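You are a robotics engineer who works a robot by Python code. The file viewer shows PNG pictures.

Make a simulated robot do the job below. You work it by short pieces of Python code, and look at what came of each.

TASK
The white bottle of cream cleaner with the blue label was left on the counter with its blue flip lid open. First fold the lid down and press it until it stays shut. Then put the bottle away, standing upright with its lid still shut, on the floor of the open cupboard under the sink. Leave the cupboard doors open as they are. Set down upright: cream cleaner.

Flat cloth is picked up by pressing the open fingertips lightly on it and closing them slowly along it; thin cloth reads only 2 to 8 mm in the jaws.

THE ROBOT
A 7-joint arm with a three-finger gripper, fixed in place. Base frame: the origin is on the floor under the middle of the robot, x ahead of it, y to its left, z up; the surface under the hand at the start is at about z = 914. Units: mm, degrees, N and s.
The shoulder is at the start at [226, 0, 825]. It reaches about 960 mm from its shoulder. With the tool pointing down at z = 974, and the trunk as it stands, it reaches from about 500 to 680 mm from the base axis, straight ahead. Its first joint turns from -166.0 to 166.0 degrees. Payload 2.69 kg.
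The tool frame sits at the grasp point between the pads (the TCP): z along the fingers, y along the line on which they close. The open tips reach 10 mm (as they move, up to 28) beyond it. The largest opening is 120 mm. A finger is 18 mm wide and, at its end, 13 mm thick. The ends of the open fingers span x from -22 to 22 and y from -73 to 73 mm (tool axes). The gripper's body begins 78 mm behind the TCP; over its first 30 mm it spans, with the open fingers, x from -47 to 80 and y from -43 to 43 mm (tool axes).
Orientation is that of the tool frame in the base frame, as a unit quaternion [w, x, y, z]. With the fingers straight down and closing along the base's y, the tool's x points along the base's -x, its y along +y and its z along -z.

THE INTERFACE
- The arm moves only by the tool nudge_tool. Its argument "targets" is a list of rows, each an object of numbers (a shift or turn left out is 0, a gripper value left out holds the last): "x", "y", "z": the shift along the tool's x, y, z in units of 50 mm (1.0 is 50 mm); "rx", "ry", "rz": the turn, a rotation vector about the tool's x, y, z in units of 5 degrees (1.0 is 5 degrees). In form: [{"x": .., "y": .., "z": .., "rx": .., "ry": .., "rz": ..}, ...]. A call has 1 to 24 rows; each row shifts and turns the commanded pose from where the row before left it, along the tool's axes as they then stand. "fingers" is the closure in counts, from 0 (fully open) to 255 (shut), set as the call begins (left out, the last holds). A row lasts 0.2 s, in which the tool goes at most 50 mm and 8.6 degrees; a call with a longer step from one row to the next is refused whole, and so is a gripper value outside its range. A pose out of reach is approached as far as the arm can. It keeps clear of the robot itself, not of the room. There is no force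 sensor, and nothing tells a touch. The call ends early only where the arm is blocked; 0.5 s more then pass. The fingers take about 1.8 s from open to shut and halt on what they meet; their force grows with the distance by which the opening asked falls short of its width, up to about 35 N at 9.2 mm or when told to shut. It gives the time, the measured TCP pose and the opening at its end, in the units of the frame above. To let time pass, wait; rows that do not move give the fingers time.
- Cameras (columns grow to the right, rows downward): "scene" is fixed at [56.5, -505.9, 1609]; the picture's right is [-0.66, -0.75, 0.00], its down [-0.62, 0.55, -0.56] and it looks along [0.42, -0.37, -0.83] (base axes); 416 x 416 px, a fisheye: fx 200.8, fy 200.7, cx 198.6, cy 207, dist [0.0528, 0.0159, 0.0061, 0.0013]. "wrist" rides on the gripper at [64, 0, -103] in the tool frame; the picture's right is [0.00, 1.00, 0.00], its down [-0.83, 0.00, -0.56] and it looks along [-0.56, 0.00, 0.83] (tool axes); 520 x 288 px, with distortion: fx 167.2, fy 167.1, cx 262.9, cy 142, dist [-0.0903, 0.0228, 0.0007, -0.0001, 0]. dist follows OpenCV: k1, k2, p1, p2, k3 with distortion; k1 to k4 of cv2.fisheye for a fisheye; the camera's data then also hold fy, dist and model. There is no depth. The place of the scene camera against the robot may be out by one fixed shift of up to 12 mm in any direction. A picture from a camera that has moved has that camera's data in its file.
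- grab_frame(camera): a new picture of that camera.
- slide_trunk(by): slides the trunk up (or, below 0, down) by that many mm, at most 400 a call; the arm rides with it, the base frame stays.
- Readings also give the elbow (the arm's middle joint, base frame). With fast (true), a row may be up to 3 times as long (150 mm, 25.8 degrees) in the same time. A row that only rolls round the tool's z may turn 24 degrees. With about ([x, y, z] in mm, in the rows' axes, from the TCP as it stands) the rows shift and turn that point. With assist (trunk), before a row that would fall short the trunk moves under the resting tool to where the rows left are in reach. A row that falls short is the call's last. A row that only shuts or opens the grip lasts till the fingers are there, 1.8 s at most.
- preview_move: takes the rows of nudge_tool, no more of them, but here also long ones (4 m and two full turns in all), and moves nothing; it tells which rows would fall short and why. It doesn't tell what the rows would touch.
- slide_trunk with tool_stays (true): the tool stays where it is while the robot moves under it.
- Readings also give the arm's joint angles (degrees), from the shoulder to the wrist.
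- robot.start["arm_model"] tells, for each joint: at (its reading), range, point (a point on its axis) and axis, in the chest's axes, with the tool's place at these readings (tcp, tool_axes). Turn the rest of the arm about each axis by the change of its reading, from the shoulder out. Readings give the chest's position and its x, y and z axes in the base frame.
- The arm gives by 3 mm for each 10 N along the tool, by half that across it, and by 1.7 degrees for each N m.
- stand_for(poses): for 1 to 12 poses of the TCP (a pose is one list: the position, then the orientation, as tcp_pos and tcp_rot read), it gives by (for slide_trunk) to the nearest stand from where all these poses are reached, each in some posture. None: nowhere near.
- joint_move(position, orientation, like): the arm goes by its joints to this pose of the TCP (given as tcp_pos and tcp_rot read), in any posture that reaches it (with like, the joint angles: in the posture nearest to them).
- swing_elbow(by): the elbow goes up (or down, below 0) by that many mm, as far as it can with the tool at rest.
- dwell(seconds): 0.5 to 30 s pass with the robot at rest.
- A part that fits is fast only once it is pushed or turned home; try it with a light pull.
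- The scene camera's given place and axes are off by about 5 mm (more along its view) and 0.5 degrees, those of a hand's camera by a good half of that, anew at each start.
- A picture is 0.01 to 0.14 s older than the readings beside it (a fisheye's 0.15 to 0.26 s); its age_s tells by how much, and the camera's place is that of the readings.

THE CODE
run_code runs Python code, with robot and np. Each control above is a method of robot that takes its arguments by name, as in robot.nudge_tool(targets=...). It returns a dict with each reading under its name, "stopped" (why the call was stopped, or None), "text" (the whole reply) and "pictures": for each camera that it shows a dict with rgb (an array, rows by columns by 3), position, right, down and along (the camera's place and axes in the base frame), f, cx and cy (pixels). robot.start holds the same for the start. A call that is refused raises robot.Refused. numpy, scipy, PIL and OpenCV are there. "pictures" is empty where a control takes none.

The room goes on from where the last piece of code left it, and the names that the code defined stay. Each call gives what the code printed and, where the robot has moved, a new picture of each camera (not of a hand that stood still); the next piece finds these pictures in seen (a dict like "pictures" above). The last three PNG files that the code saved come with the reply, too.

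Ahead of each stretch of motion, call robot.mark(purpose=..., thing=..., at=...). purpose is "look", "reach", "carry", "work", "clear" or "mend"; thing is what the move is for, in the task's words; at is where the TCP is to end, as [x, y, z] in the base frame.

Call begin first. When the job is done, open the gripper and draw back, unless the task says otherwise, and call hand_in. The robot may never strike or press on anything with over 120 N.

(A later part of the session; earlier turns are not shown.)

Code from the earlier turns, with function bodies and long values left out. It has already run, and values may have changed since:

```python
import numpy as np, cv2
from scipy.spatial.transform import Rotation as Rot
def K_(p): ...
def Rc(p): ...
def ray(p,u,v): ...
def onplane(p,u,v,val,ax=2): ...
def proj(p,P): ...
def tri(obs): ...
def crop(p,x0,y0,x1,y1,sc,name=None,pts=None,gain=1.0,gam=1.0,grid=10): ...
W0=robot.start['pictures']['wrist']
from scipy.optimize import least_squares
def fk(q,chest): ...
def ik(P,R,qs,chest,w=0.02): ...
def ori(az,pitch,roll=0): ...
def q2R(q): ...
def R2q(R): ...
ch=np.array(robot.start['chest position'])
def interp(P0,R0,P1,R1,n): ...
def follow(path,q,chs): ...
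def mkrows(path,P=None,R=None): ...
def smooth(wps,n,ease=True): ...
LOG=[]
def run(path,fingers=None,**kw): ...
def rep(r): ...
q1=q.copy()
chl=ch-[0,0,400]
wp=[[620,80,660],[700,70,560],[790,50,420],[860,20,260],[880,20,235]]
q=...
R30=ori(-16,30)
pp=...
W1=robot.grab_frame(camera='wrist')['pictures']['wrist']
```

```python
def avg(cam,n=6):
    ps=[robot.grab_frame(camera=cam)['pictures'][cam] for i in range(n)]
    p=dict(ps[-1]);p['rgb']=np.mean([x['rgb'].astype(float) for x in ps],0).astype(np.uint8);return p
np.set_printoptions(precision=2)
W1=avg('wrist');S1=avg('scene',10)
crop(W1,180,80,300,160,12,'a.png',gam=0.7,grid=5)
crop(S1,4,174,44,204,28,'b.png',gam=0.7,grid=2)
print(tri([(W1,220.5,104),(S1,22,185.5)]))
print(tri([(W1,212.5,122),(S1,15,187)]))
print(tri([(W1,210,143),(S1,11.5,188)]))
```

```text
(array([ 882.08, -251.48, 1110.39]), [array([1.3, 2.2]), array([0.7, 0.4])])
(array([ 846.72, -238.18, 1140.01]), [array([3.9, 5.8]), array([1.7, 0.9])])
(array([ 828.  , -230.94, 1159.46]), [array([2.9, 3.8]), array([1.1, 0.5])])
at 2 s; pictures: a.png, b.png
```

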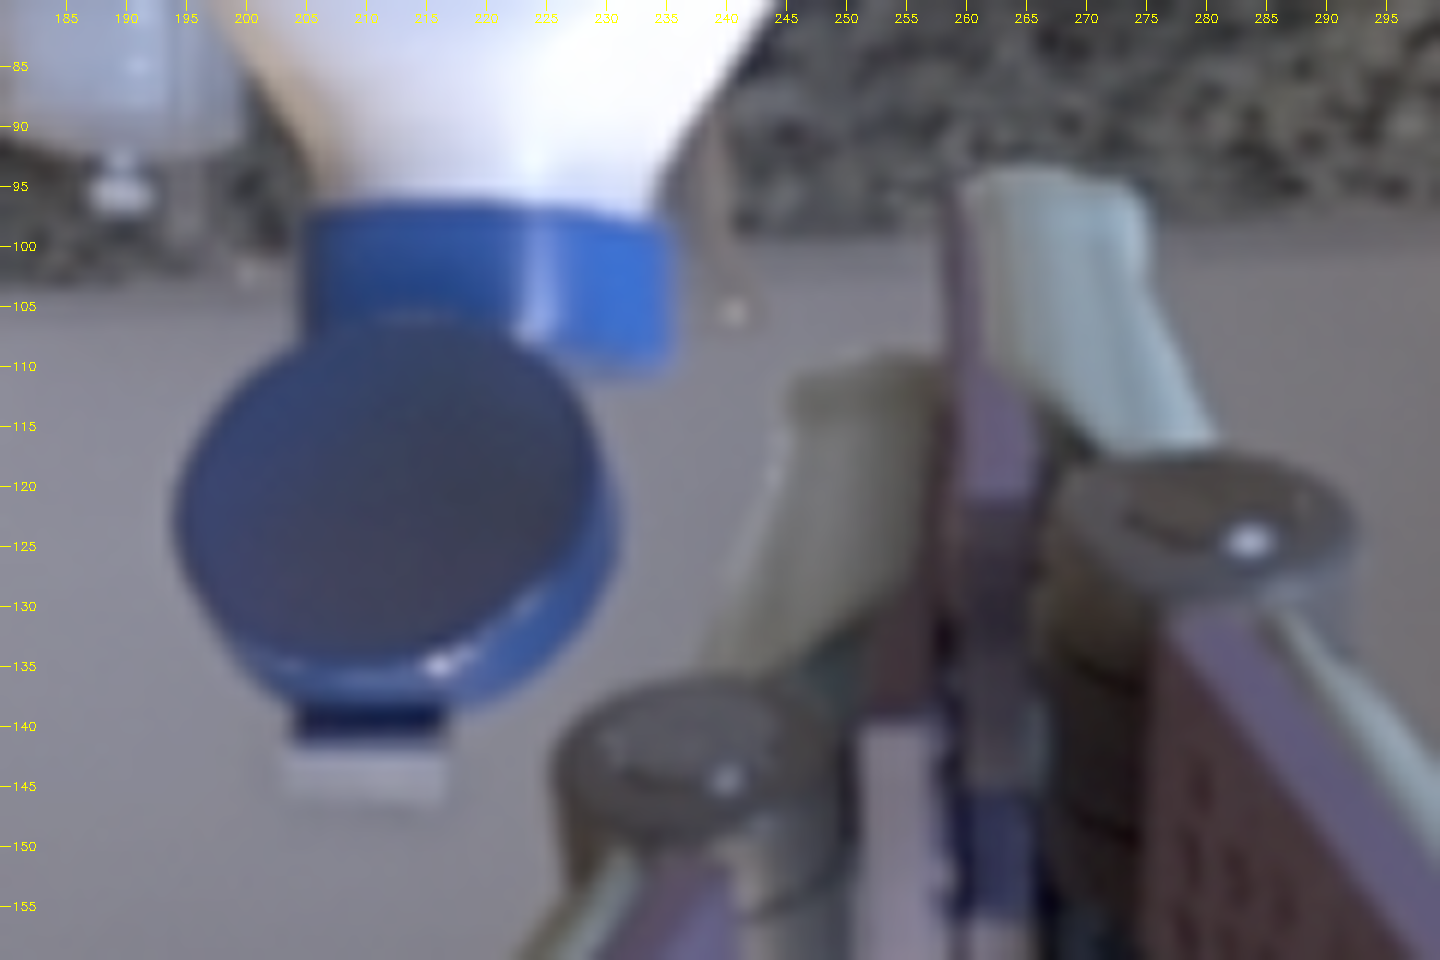

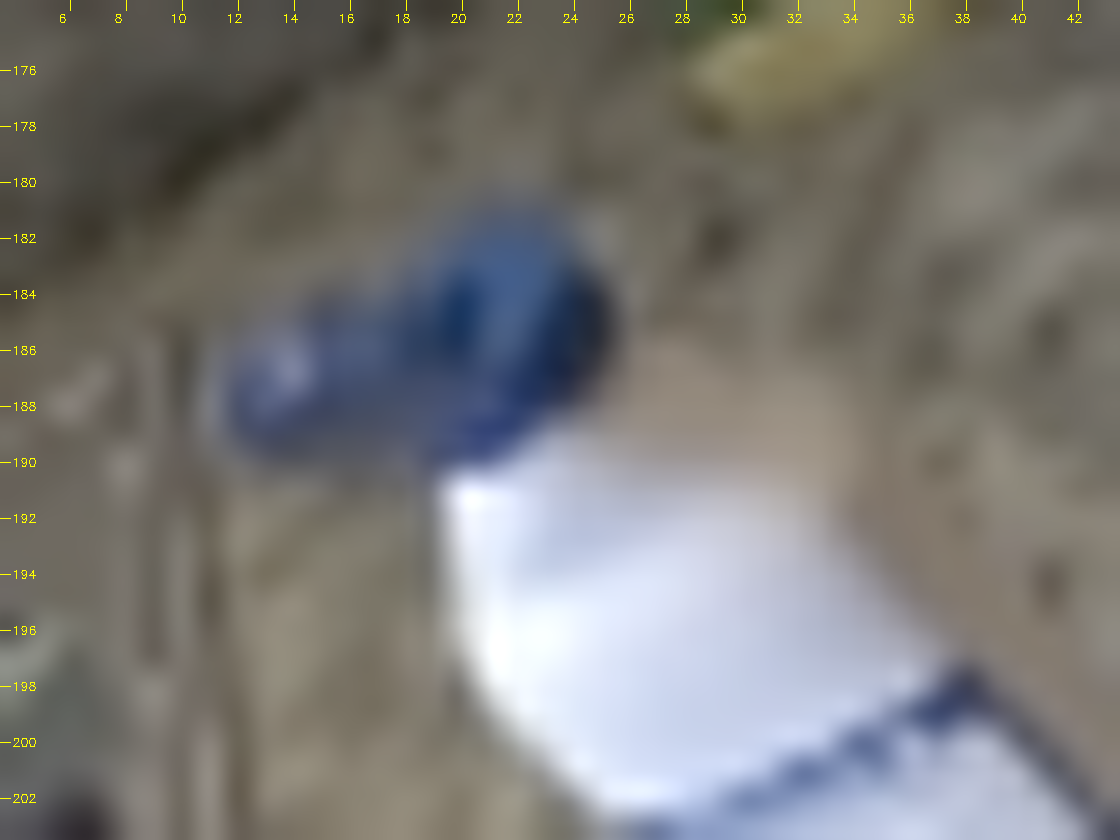

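```python
crop(W0,105,170,195,225,14,'a.png',gam=0.9,grid=5)
crop(W1,170,0,270,110,9,'b.png',gam=1.5,grid=5)
for uv in ((153,184.8),(165,186.5),(175,191),(179.3,198),(178,207),(121,186)): print(uv,onplane(W0,*uv,914),onplane(W0,*uv,918))
for uv in ((204.7,103),(235.5,103),(188.5,60),(251.5,60),(188.5,30),(251.5,30),(190,0),(252,0)):
    d=ray(W1,*uv);print(uv,np.degrees(np.arctan2(d[1],d[0])),np.degrees(np.arcsin(d[2])))
for uv in ((121,186),(100,210),(78,234),(40,274),(179.3,198),(178,207)):
    d=ray(W0,*uv);print(uv,np.degrees(np.arctan2(d[1],d[0])),np.degrees(np.arcsin(d[2])))
# label corners seen in both wrist pictures and the scene
print(tri([(W1,189.5,35.5),(W0,29,288),(S1,38.3,197.5)]))
print(tri([(W1,246,35.5),(S1,26,203.3)]))
```

```text
(153, 184.8) [ 849.39 -237.59  914.  ] [ 844.81 -233.57  918.  ]
(165, 186.5) [ 852.16 -221.33  914.  ] [ 847.51 -217.75  918.  ]
(175, 191) [ 860.93 -209.87  914.  ] [ 856.04 -206.6   918.  ]
(179.3, 198) [ 876.08 -208.23  914.  ] [ 870.78 -205.01  918.  ]
(178, 207) [ 897.98 -216.91  914.  ] [ 892.09 -213.45  918.  ]
(121, 186) [ 853.81 -287.37  914.  ] [ 849.12 -282.01  918.  ]
(204.7, 103) -35.33030464594901 -9.163953487900839
(235.5, 103) -25.343116457599606 -9.492919103989477
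(188.5, 60) -40.30692731817951 -21.52643462614592
(251.5, 60) -20.00104893002809 -23.011012436191756
(188.5, 30) -40.43394952430099 -29.36092694815568
(251.5, 30) -20.055054492280092 -31.270369220147707
(190, 0) -40.14562954520808 -36.32230188937132
(252, 0) -19.94805149385896 -38.474065239783414
(121, 186) -48.75438319785683 -29.29944647048971
(100, 210) -48.73639104686548 -22.61333719068417
(78, 234) -48.765526750593374 -17.08802299109576
(40, 274) -48.557196455714944 -10.546162118877575
(179.3, 198) -31.306492471664505 -32.81319044388348
(178, 207) -30.40933428811002 -30.350833892875233
(array([ 852.03, -277.65, 1027.33]), [array([1.4, 0.6]), array([-7.3, 11.2]), array([1.2, 1. ])])
(array([ 869.13, -211.2 , 1032.15]), [array([0.6, 2.4]), array([0.4, 0.5])])
at 2 s; pictures: a.png, b.png
```

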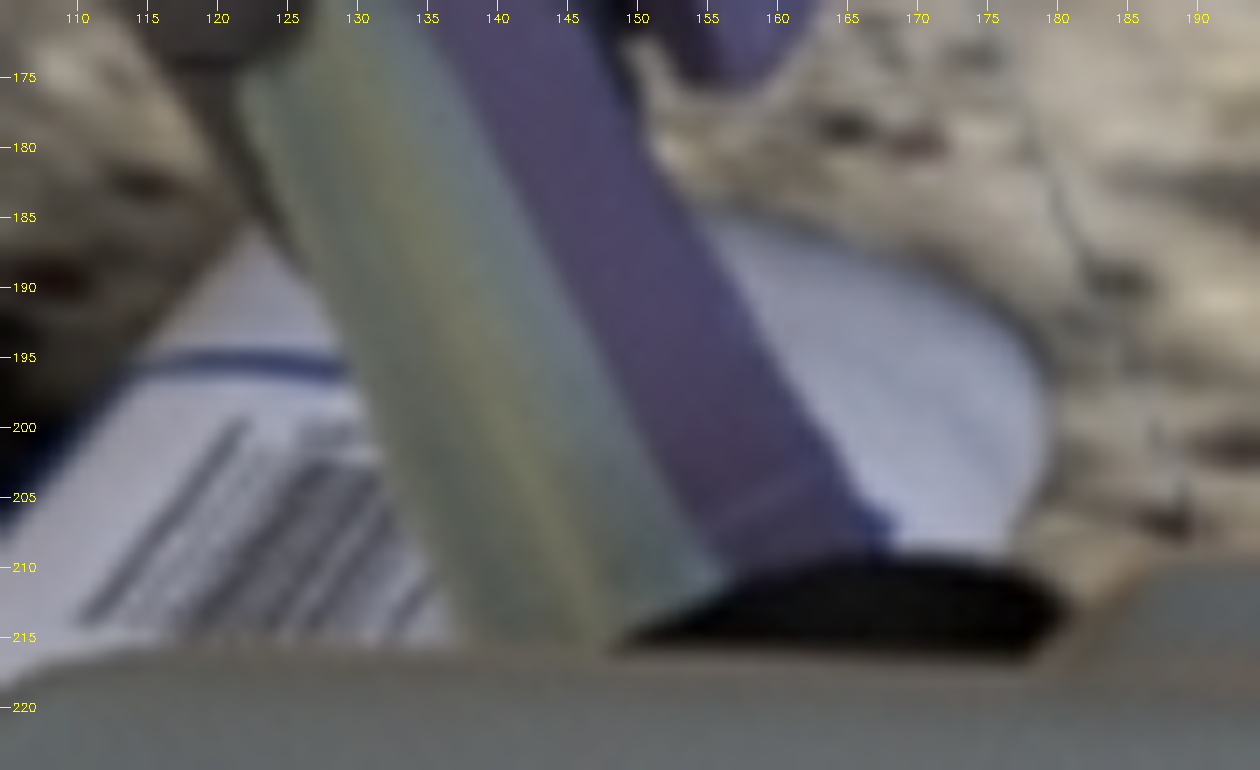

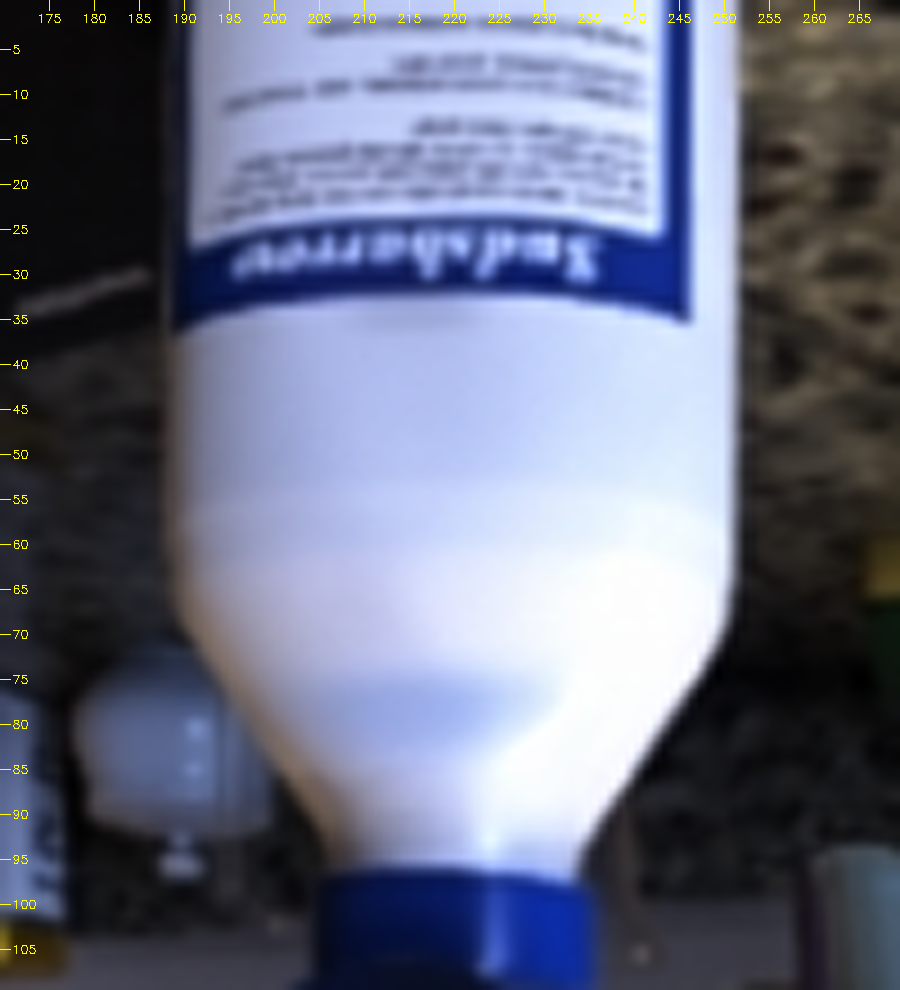

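```python
def lidframe(C,zt,az,ang,hr,hz=0):
    u=np.array([np.cos(np.radians(az)),np.sin(np.radians(az)),0]);v=np.array([-u[1],u[0],0]);Z=np.array([0,0,1.])
    H=np.array([C[0],C[1],zt+hz])-hr*u
    a=np.radians(ang);e=np.cos(a)*u+np.sin(a)*Z;n=-np.sin(a)*u+np.cos(a)*Z
    return H,e,v,n
th=np.linspace(0,2*np.pi,361)[:,None]
def circ(c,a,b,r): return c+r*(np.cos(th)*a+np.sin(th)*b)
def dist2(p,pts,uvs):
    q=proj(p,pts);out=[]
    for uv in uvs:
        a=q[:-1];b=q[1:];t=np.clip(((uv-a)*(b-a)).sum(1)/((b-a)**2).sum(1),0,1)
        out.append(np.linalg.norm(a+t[:,None]*(b-a)-uv,axis=1).min())
    return np.array(out)
face=np.array([(194,122),(214,105.8),(228.8,119),(210,134.7),(198,112),(204,108),(222,107.5),(227,113),(226.5,126),(220,131.5),(202,133.5),(196.5,129.5)])
rim=np.array([(231.3,122),(228.5,130),(222,136.5),(217,138.7)])
X_=np.array([1.,0,0]);Y_=np.array([0,1.,0]);Z_=np.array([0,0,1.])
def res(x):
    cx,cy,r,zt,az,ang,t,hr,zb=x
    H,e,v,n=lidframe((cx,cy),zt,az,ang,hr)
    o=[dist2(W1,circ(H+hr*e+t*n,e,v,r-.5),face),dist2(W1,circ(H+hr*e,e,v,r),rim)]
    o.append(dist2(W1,circ(np.array([cx,cy,zt]),X_,Y_,r),np.array([(232,110.9),(235.4,109.5)])))
    o.append(dist2(W1,circ(np.array([cx,cy,zb]),X_,Y_,r),np.array([(218,96.2),(210,96.4),(228,97),(204.7,98.5),(235.5,99.5)])))
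    o.append([(cx-872)*.5,(hr-r-1)*.3])
    return np.concatenate(o)
s=least_squares(res,[872,-248,19,1114,-16,125,7,20,1105]);print(s.x,np.abs(s.fun).max())
cx,cy,r_,zt,az,ang,t_,hr,zb=s.x
H,e,v,n=lidframe((cx,cy),zt,az,ang,hr)
pts=np.r_[circ(H+hr*e+t_*n,e,v,r_)[::8],circ(H+hr*e,e,v,r_)[::8],circ(np.array([cx,cy,zt]),X_,Y_,r_)[::8],circ(np.array([cx,cy,zb]),X_,Y_,r_)[::8]]
crop(W1,180,80,300,160,12,'a.png',gam=0.7,grid=5,pts=pts);crop(S1,4,174,44,204,28,'b.png',gam=0.7,grid=2,pts=pts)
# fingertip in tool frame
def tooln(r): return np.array(r['tcp_pos']),q2R(r['tcp_rot'])
Pt,Rt=tooln(LOG[-1])
Wt=dict(W1);Wt['position']=Rt.T@(W1['position']-Pt)
for k in ('right','down','along'):Wt[k]=Rt.T@W1[k]
for uv,x in (((260,94),22),((267,93.3),22),((275,96),22),((246,111),9),((257,109),9),((282,123),22),((238,142),9)): print(uv,onplane(Wt,*uv,x,0))
```

```text
[ 871.97 -247.64   18.7  1116.67  -16.92  119.4     8.43   22.02 1103.18] 0.695647622511812
(260, 94) [22.   -1.16 29.6 ]
(267, 93.3) [22.    4.53 31.52]
(275, 96) [22.   10.65 24.75]
(246, 111) [  9.   -12.73  25.34]
(257, 109) [ 9.   -3.77 29.63]
(282, 123) [ 22.    11.66 -21.34]
(238, 142) [  9.   -13.57 -20.81]
at 2 s; pictures: a.png, b.png
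```

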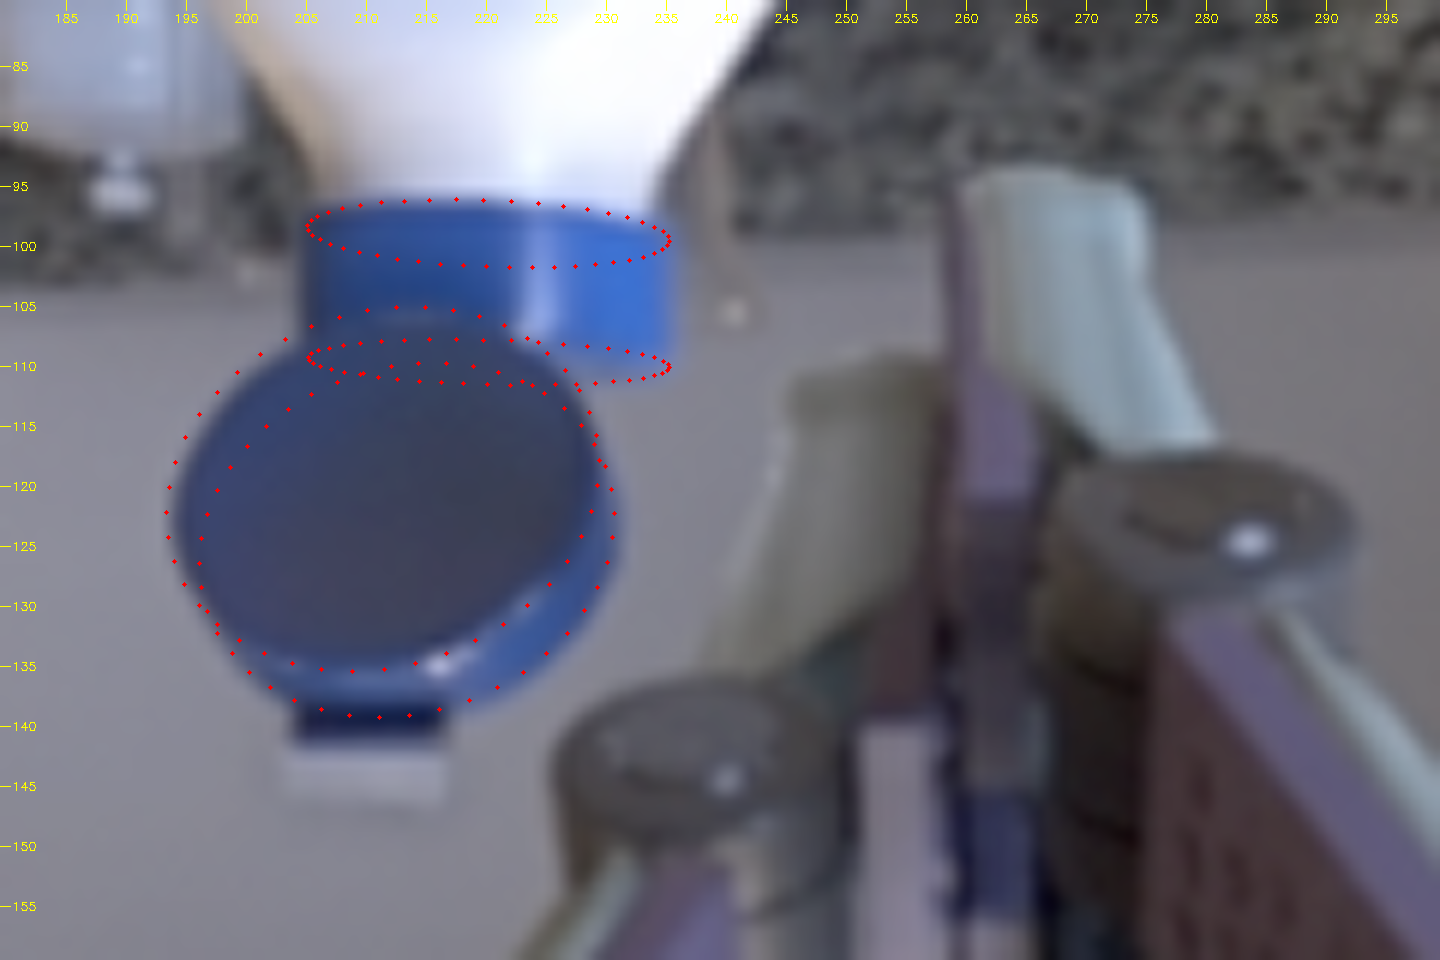

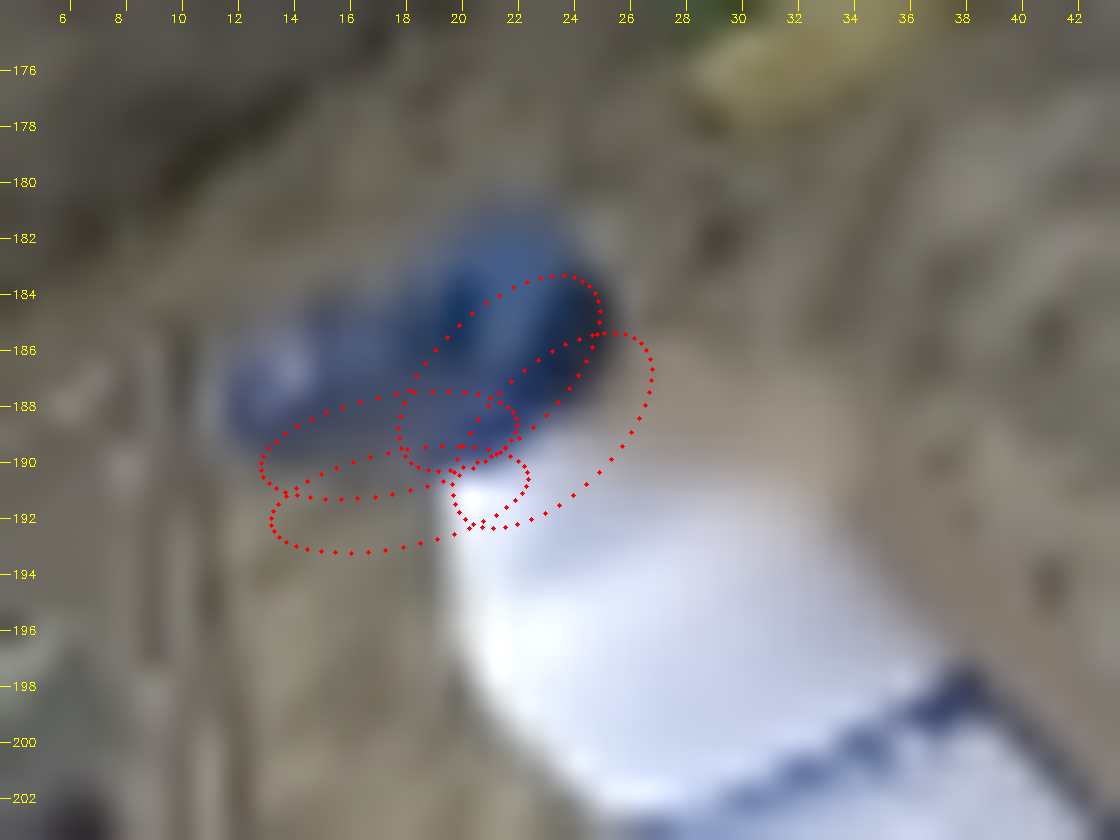

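```python
C=np.array([872.,-247.6]);AZ=-17.
def uvz(u,v,z,C_=None,az=None):
    C_=C if C_ is None else C_; a=np.radians(AZ if az is None else az)
    return np.array([C_[0]+u*np.cos(a)-v*np.sin(a),C_[1]+u*np.sin(a)+v*np.cos(a),z])
RW=ori(AZ,30)
TIP=np.array([22,3,28.5])
def tcp_for(u,z,v=0): return uvz(u,v,z)-RW@TIP
P=tcp_for(-78,1143);print(P)
robot.mark(purpose='reach',thing='blue flip lid of the cream cleaner',at=P.tolist())
r=run(smooth([(P,RW)],4))
W2=avg('wrist')
crop(W2,210,50,320,150,11,'a.png',gam=0.8,grid=5,pts=pts)
crop(W2,210,0,320,110,10,'b.png',gam=1.0,grid=5)
```

```text
[ 783.45 -223.66 1176.3 ]
t 3.8 stopped None tcp [783.0, -225.1, 1174.9] err [-0.45 -1.44 -1.4 ] roterr [ 0.23  0.15 -0.15] grip 0.3
  q [-17.4, 119.3, 45.3, 75.0, 114.7, 95.8, 141.1] elbow [522.8, 66.5, 1023.2] chest [126.1, -0.6, 826.8]
at 4 s; pictures: scene, wrist, a.png, b.png
```

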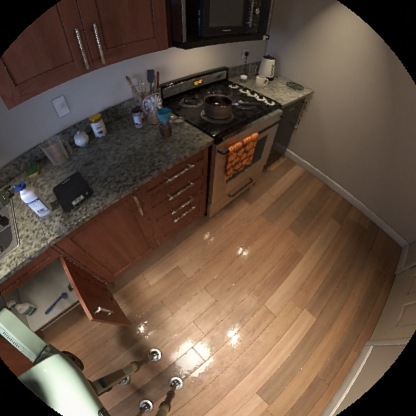

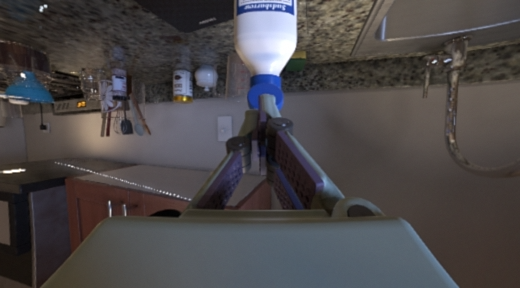

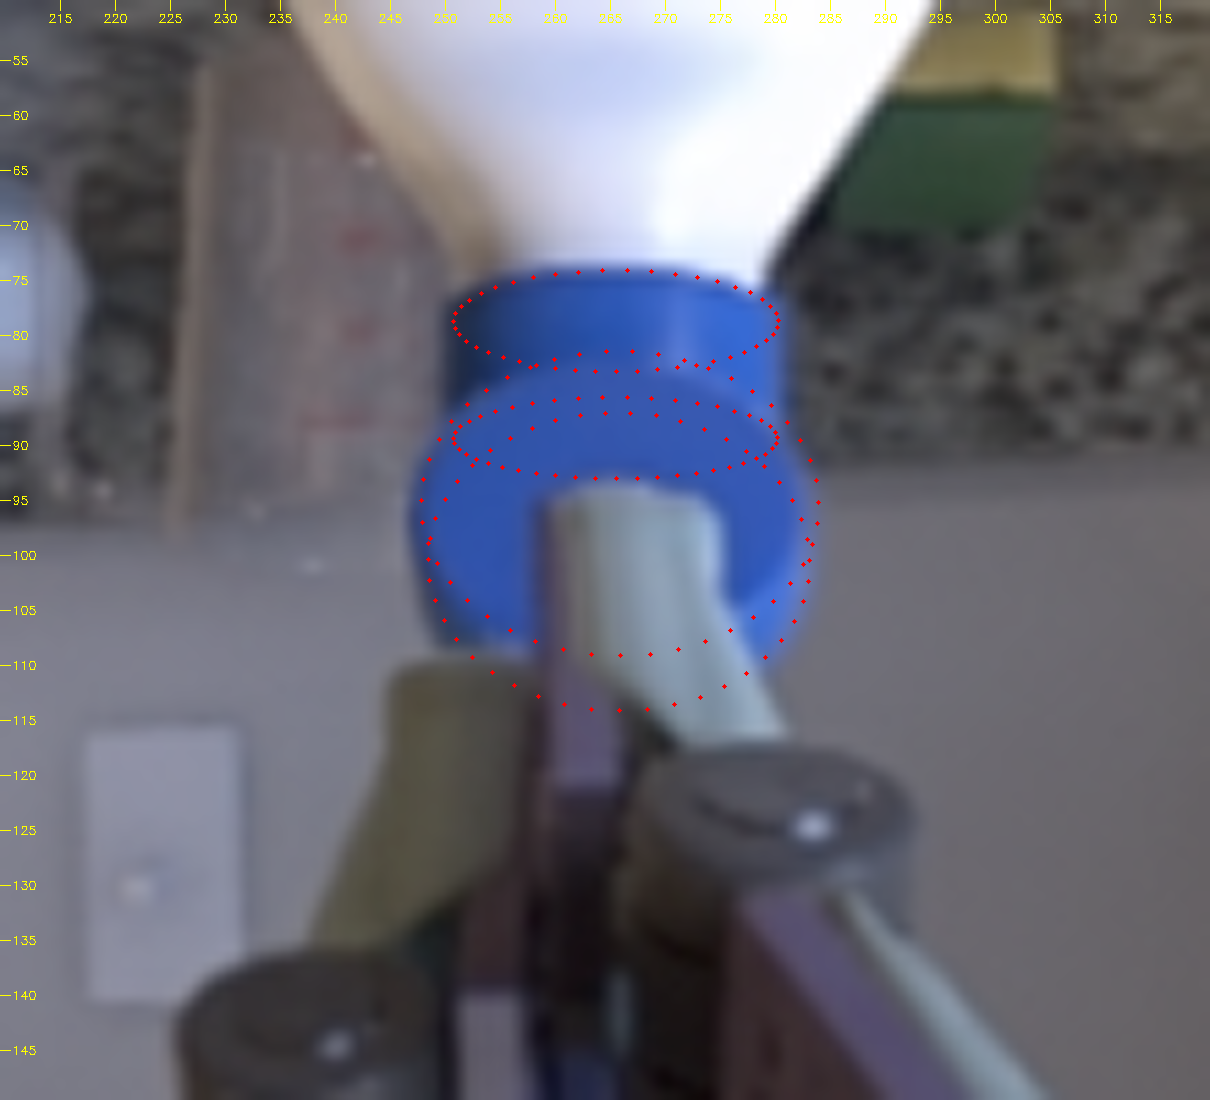

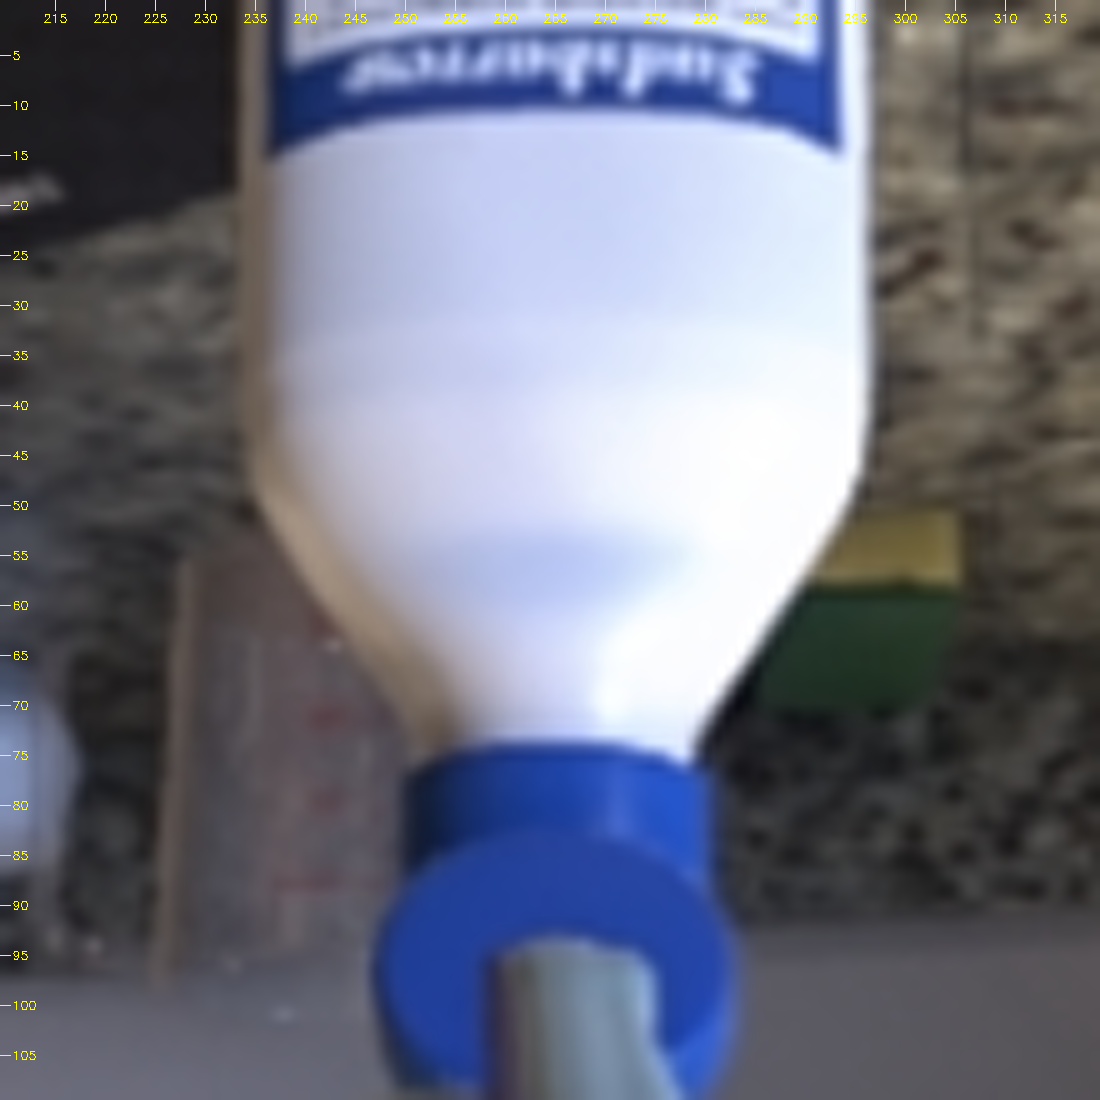

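```python
def tp(u,z,v=0): return (tcp_for(u,z+1.5,v+1),RW)
robot.mark(purpose='work',thing='fold the blue flip lid down',at=tp(-33,1154)[0].tolist())
r=run([tp(-72,1143),tp(-64,1143.5),tp(-57,1145.5),tp(-51,1148.5),tp(-45,1151),tp(-39,1153),tp(-33,1154)])
def corner(r):
    P,R=tooln(r);c=P+R@TIP;a=np.radians(AZ);d=c[:2]-C
    return np.array([d@[np.cos(a),np.sin(a)],d@[-np.sin(a),np.cos(a)],c[2]])
print(corner(r))
def model(ang):
    H,e,v,n=lidframe((cx,cy),zt,az,ang,hr)
    return np.r_[circ(H+hr*e+t_*n,e,v,r_)[::10],circ(np.array([cx,cy,zt]),X_,Y_,r_)[::10],circ(np.array([cx,cy,zb]),X_,Y_,r_)[::10]]
W3=avg('wrist',4)
crop(W3,210,30,320,130,10,'a.png',gam=0.8,grid=5,pts=model(90))
crop(avg('scene'),0,170,70,230,14,'b.png',gam=0.75,grid=5)
```

```text
t 5.6 stopped None tcp [826.9, -236.7, 1187.3] err [ 0.13 -0.84 -1.5 ] roterr [ 0.23  0.15 -0.15] grip 0.3
  q [-10.2, 120.6, 47.3, 61.7, 118.8, 92.5, 148.3] elbow [524.1, 28.1, 1029.2] chest [126.0, -0.7, 826.5]
[ -32.75    0.3  1153.96]
at 6 s; pictures: scene, wrist, a.png, b.png
```

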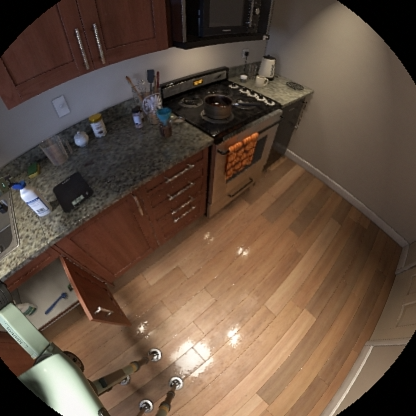

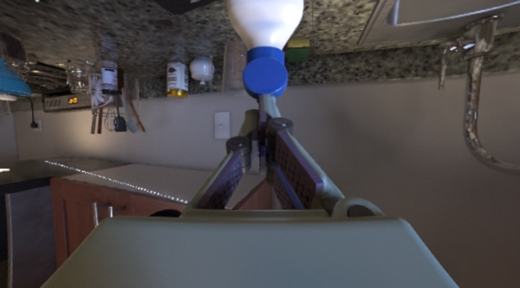

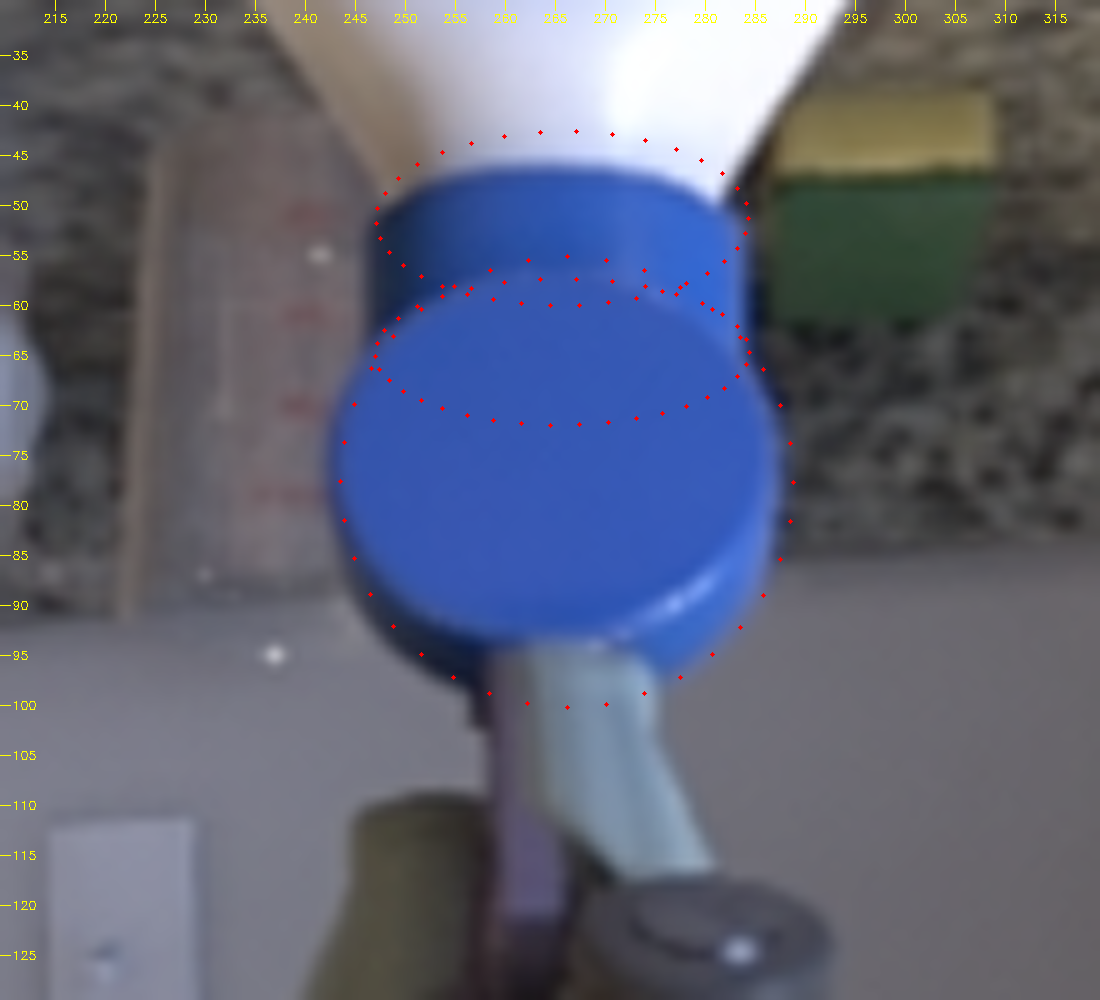

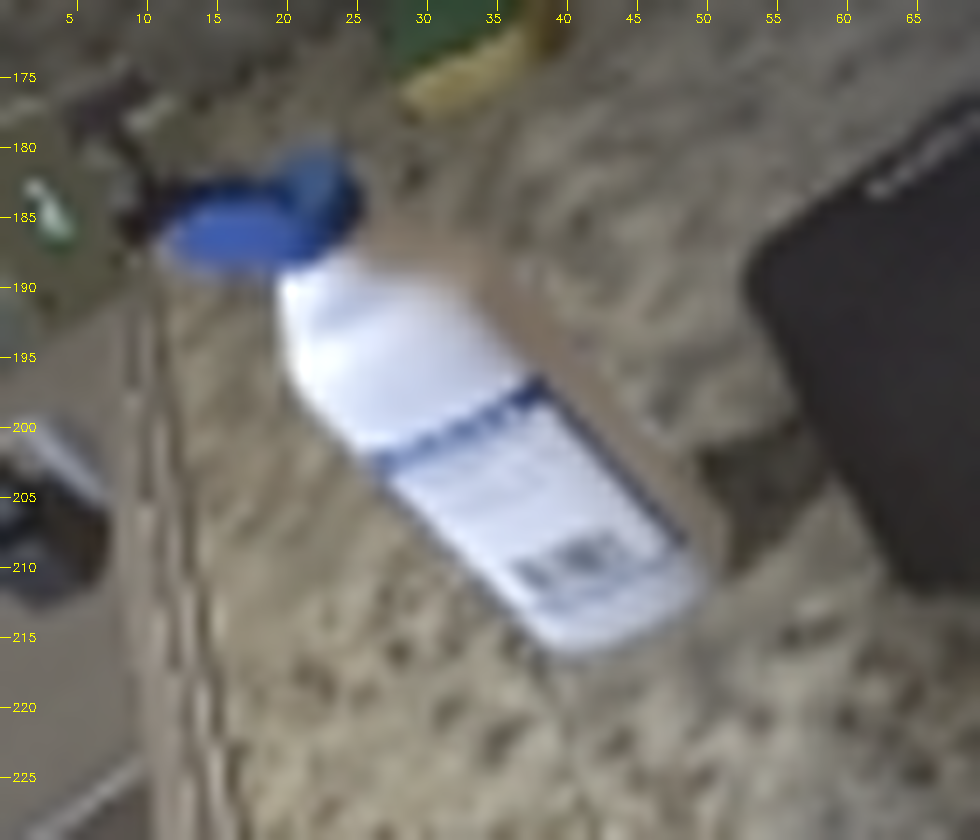

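```python
crop(W3,235,38,297,110,16,'a.png',gam=0.7,grid=5)
def subedge(p,u0,v0,du,dv,L=4,ch=None):
    from scipy.ndimage import map_coordinates
    im=p['rgb'].astype(float); g=im[...,0] if ch is None else ch(im)
    t=np.linspace(-L,L,81);val=map_coordinates(g,[v0+dv*t,u0+du*t],order=3)
    d=np.abs(np.gradient(val));i=d.argmax();return np.array([u0+du*t[i],v0+dv*t[i]])
def bodyT(tilt):
    a=np.radians(AZ);v=np.array([-np.sin(a),np.cos(a),0]);R=Rot.from_rotvec(v*np.radians(tilt)).as_matrix();p=uvz(20,0,914)
    return lambda X:(X-p)@R.T+p
col1=np.array([subedge(W1,u,96.5,0,1,3) for u in (210,214,218,222,227,231)])
col2=np.array([subedge(W2,u,74.5,0,1,3) for u in (255,258,262,266,270,274,277)])
col3=np.array([subedge(W3,u,47,0,1,3) for u in (253,256,260,265,270,274,278)])
print(col1,col2,col3)
face2=np.array([(265,82.3),(256,84.7),(274,84.7),(250,90),(280,90),(248,97),(282.3,97),(280,102),(250.5,102.5)])
face3=np.array([(265,57.3),(255,59.7),(275,59.7),(247,66),(283,66),(243.5,76),(286.3,76),(283,84),(247,85),(255,91),(275,90.5),(265,93)])
def res(x):
    cx,cy,r,zt,az,ang,t,hr,zb,tilt,ang3,rf,dv=x
    H,e,v,n=lidframe((cx,cy),zt,az,ang,hr)
    cb=circ(np.array([cx,cy,zb]),X_,Y_,r)
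    o=[dist2(W1,circ(H+hr*e+t*n,e,v,rf),face),dist2(W1,circ(H+hr*e,e,v,r),rim),dist2(W2,circ(H+hr*e+t*n,e,v,rf),face2)]
    o.append(dist2(W1,circ(np.array([cx,cy,zt]),X_,Y_,r),np.array([(232,110.9),(235.4,109.5)])))
    o.append(dist2(W1,cb,np.r_[col1,[(204.7,98.5),(235.5,99.5)]]));o.append(dist2(W2,cb,np.r_[col2,[(250,78.5),(280.7,78.5)]]))
    T=bodyT(tilt);H,e,v,n=lidframe((cx,cy),zt,az,ang3,hr)
    o.append(dist2(W3,T(cb)+dv*v,np.r_[col3,[(246.2,54),(284,54)]]));o.append(dist2(W3,T(circ(H+hr*e+t*n,e,v,rf))+dv*v,face3))
    o.append([(cx-872)*.3,(hr-r-1)*.3])
    return np.concatenate(o)
s=least_squares(res,[872,-248,19,1116,-17,120,8,21,1103,2,105,18,0]);print(s.x,np.abs(s.fun).max())
print(tri([(W1,210,146),(W3,265,104)]))
```

```text
[[210.    96.35]
 [214.    95.9 ]
 [218.    95.9 ]
 [222.    96.28]
 [227.    96.58]
 [231.    97.47]] [[255.    74.58]
 [258.    74.05]
 [262.    73.6 ]
 [266.    73.6 ]
 [270.    73.67]
 [274.    74.58]
 [277.    75.55]] [[253.    47.52]
 [256.    46.62]
 [260.    45.95]
 [265.    45.73]
 [270.    46.1 ]
 [274.    46.7 ]
 [278.    47.9 ]]
[ 871.63 -247.93   19.64 1116.58  -16.29  118.65    6.98   21.13 1102.93    1.62  110.3    17.88   -0.36] 0.815727640567648
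(array([ 835.85, -238.61, 1160.53]), [array([0.8, 0.9]), array([-1. , -1.3])])
at 6 s; pictures: a.png
```

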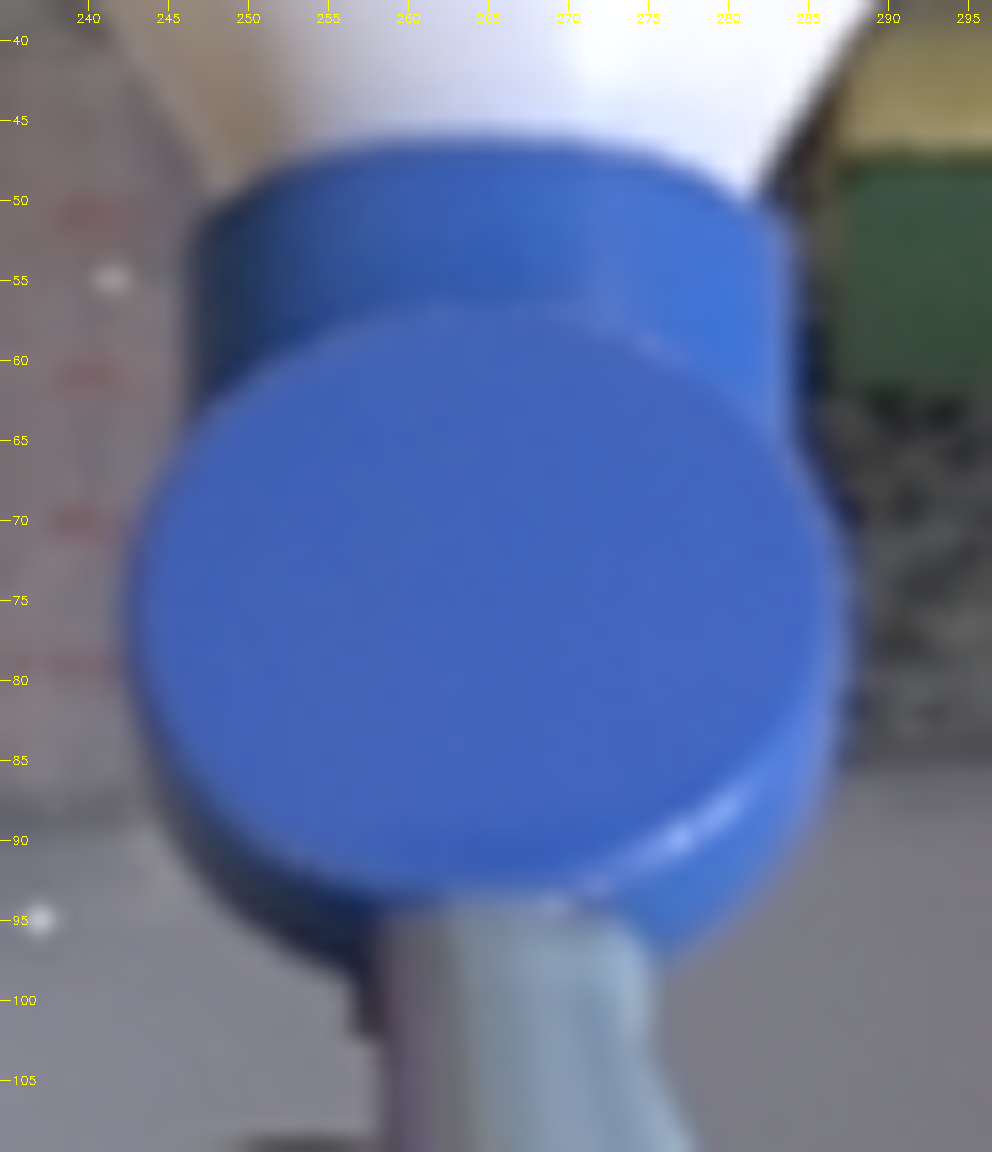

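```python
cx,cy,r_,zt,az,ang,t_,hr,zb,_,_,rf,_=s.x
def model(ang,tilt=0):
    H,e,v,n=lidframe((cx,cy),zt,az,ang,hr)
    return bodyT(tilt)(np.r_[circ(H+hr*e+t_*n,e,v,rf)[::10],circ(np.array([cx,cy,zb]),X_,Y_,r_)[::10]])
def tilt_of(W):
    q=proj(W,circ(np.array([cx,cy,zb]),X_,Y_,r_));i=q[:,1].argmin()
    ed=np.mean([subedge(W,q[i,0]+d,q[i,1]+4,0,1,9)[1] for d in (-2,0,2)])
    ts=np.linspace(-4,8,121);vs=[proj(W,bodyT(t)(circ(np.array([cx,cy,zb]),X_,Y_,r_)))[:,1].min() for t in ts]
    return ts[np.abs(np.array(vs)-ed).argmin()]
print(tilt_of(W2),tilt_of(W3))
r=run([tp(-29,1155),tp(-25,1155.3)])
print(corner(r))
W4=avg('wrist',4);tl=tilt_of(W4);print('tilt',tl)
crop(W4,225,25,305,115,12,'a.png',gam=0.8,grid=5,pts=model(95,tl))
crop(avg('scene'),0,170,70,230,14,'b.png',gam=0.75,grid=5)
```

```text
0.10000000000000053 1.6000000000000005
t 6.4 stopped None tcp [832.8, -239.3, 1188.7] err [-1.62 -1.1  -1.4 ] roterr [ 0.23  0.15 -0.15] grip 0.3
  q [-9.3, 120.9, 48.0, 59.6, 119.0, 91.5, 149.2] elbow [527.4, 20.8, 1028.5] chest [126.0, -0.7, 826.5]
[ -26.34   -0.46 1155.36]
tilt 4.300000000000001
at 6 s; pictures: scene, wrist, a.png, b.png
```

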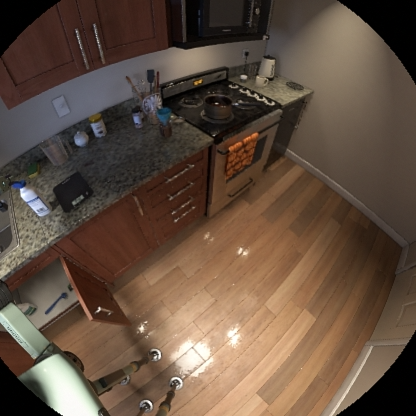

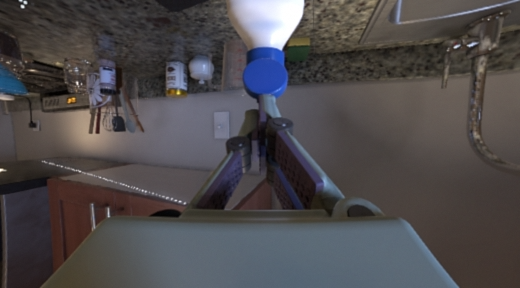

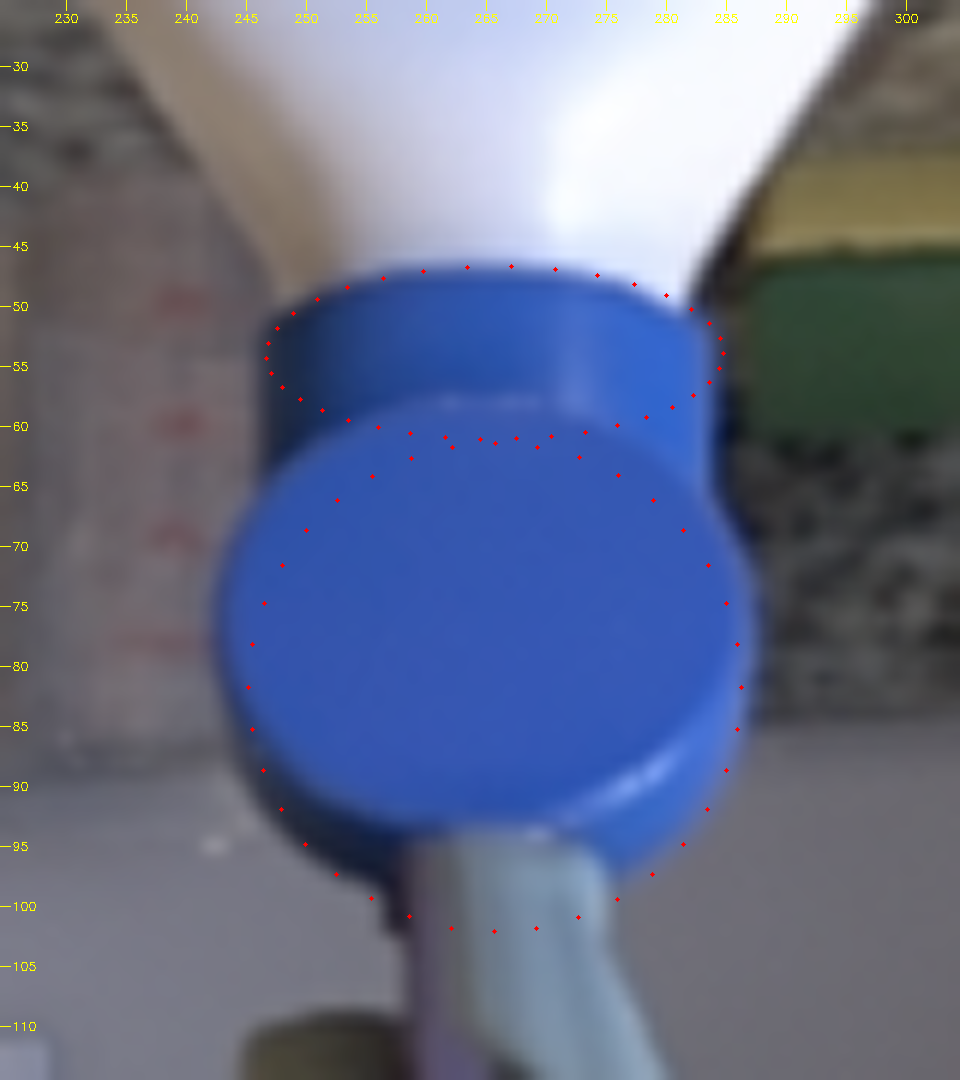

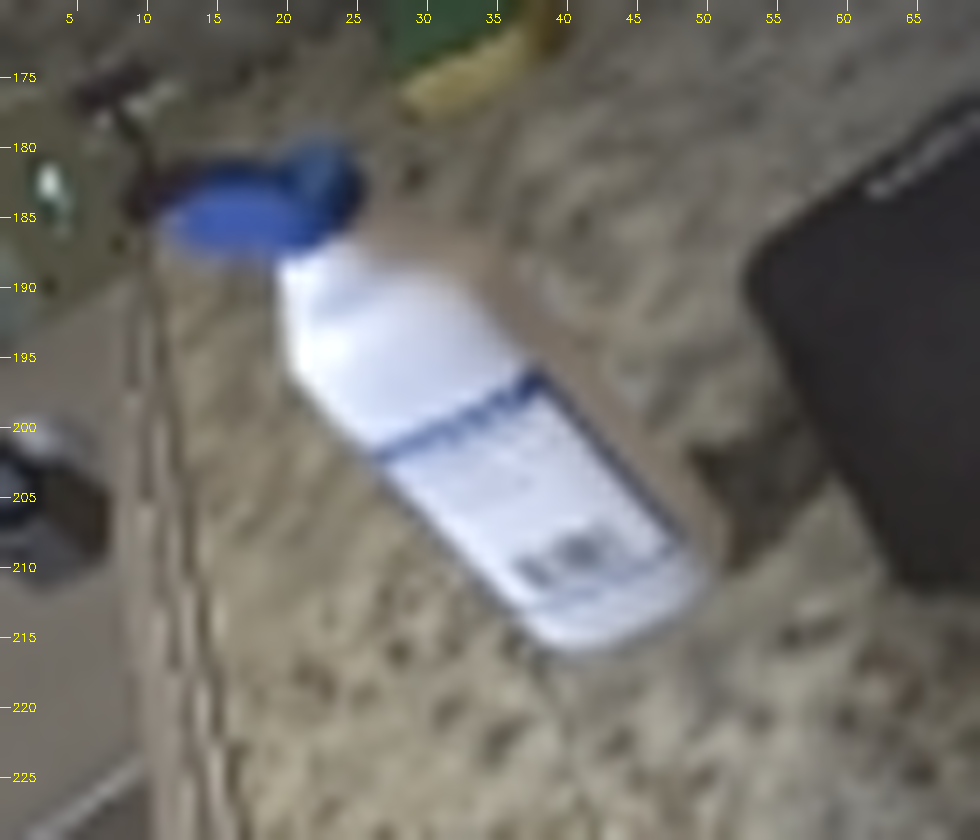

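```python
robot.mark(purpose='mend',thing='let the cream cleaner settle upright while folding its lid',at=tp(-26,1158.3)[0].tolist())
r=run([tp(-25.5,1157),tp(-26,1158.3)])
print(corner(r))
W5=avg('wrist',4);tl=tilt_of(W5);print('tilt',tl)
crop(W5,225,20,305,115,12,'a.png',gam=0.8,grid=5,pts=model(90,0))
crop(avg('scene'),0,170,70,230,14,'b.png',gam=0.75,grid=5)
```

```text
t 7.2 stopped None tcp [832.2, -240.7, 1192.6] err [-1.27 -2.79 -0.5 ] roterr [ 0.04 -0.08 -0.11] grip 0.3
  q [-9.0, 121.3, 48.1, 59.1, 119.0, 91.5, 149.4] elbow [521.5, 21.2, 1033.0] chest [125.9, -0.6, 826.6]
[ -26.35   -2.03 1159.32]
tilt 0.6000000000000005
at 7 s; pictures: scene, wrist, a.png, b.png
```

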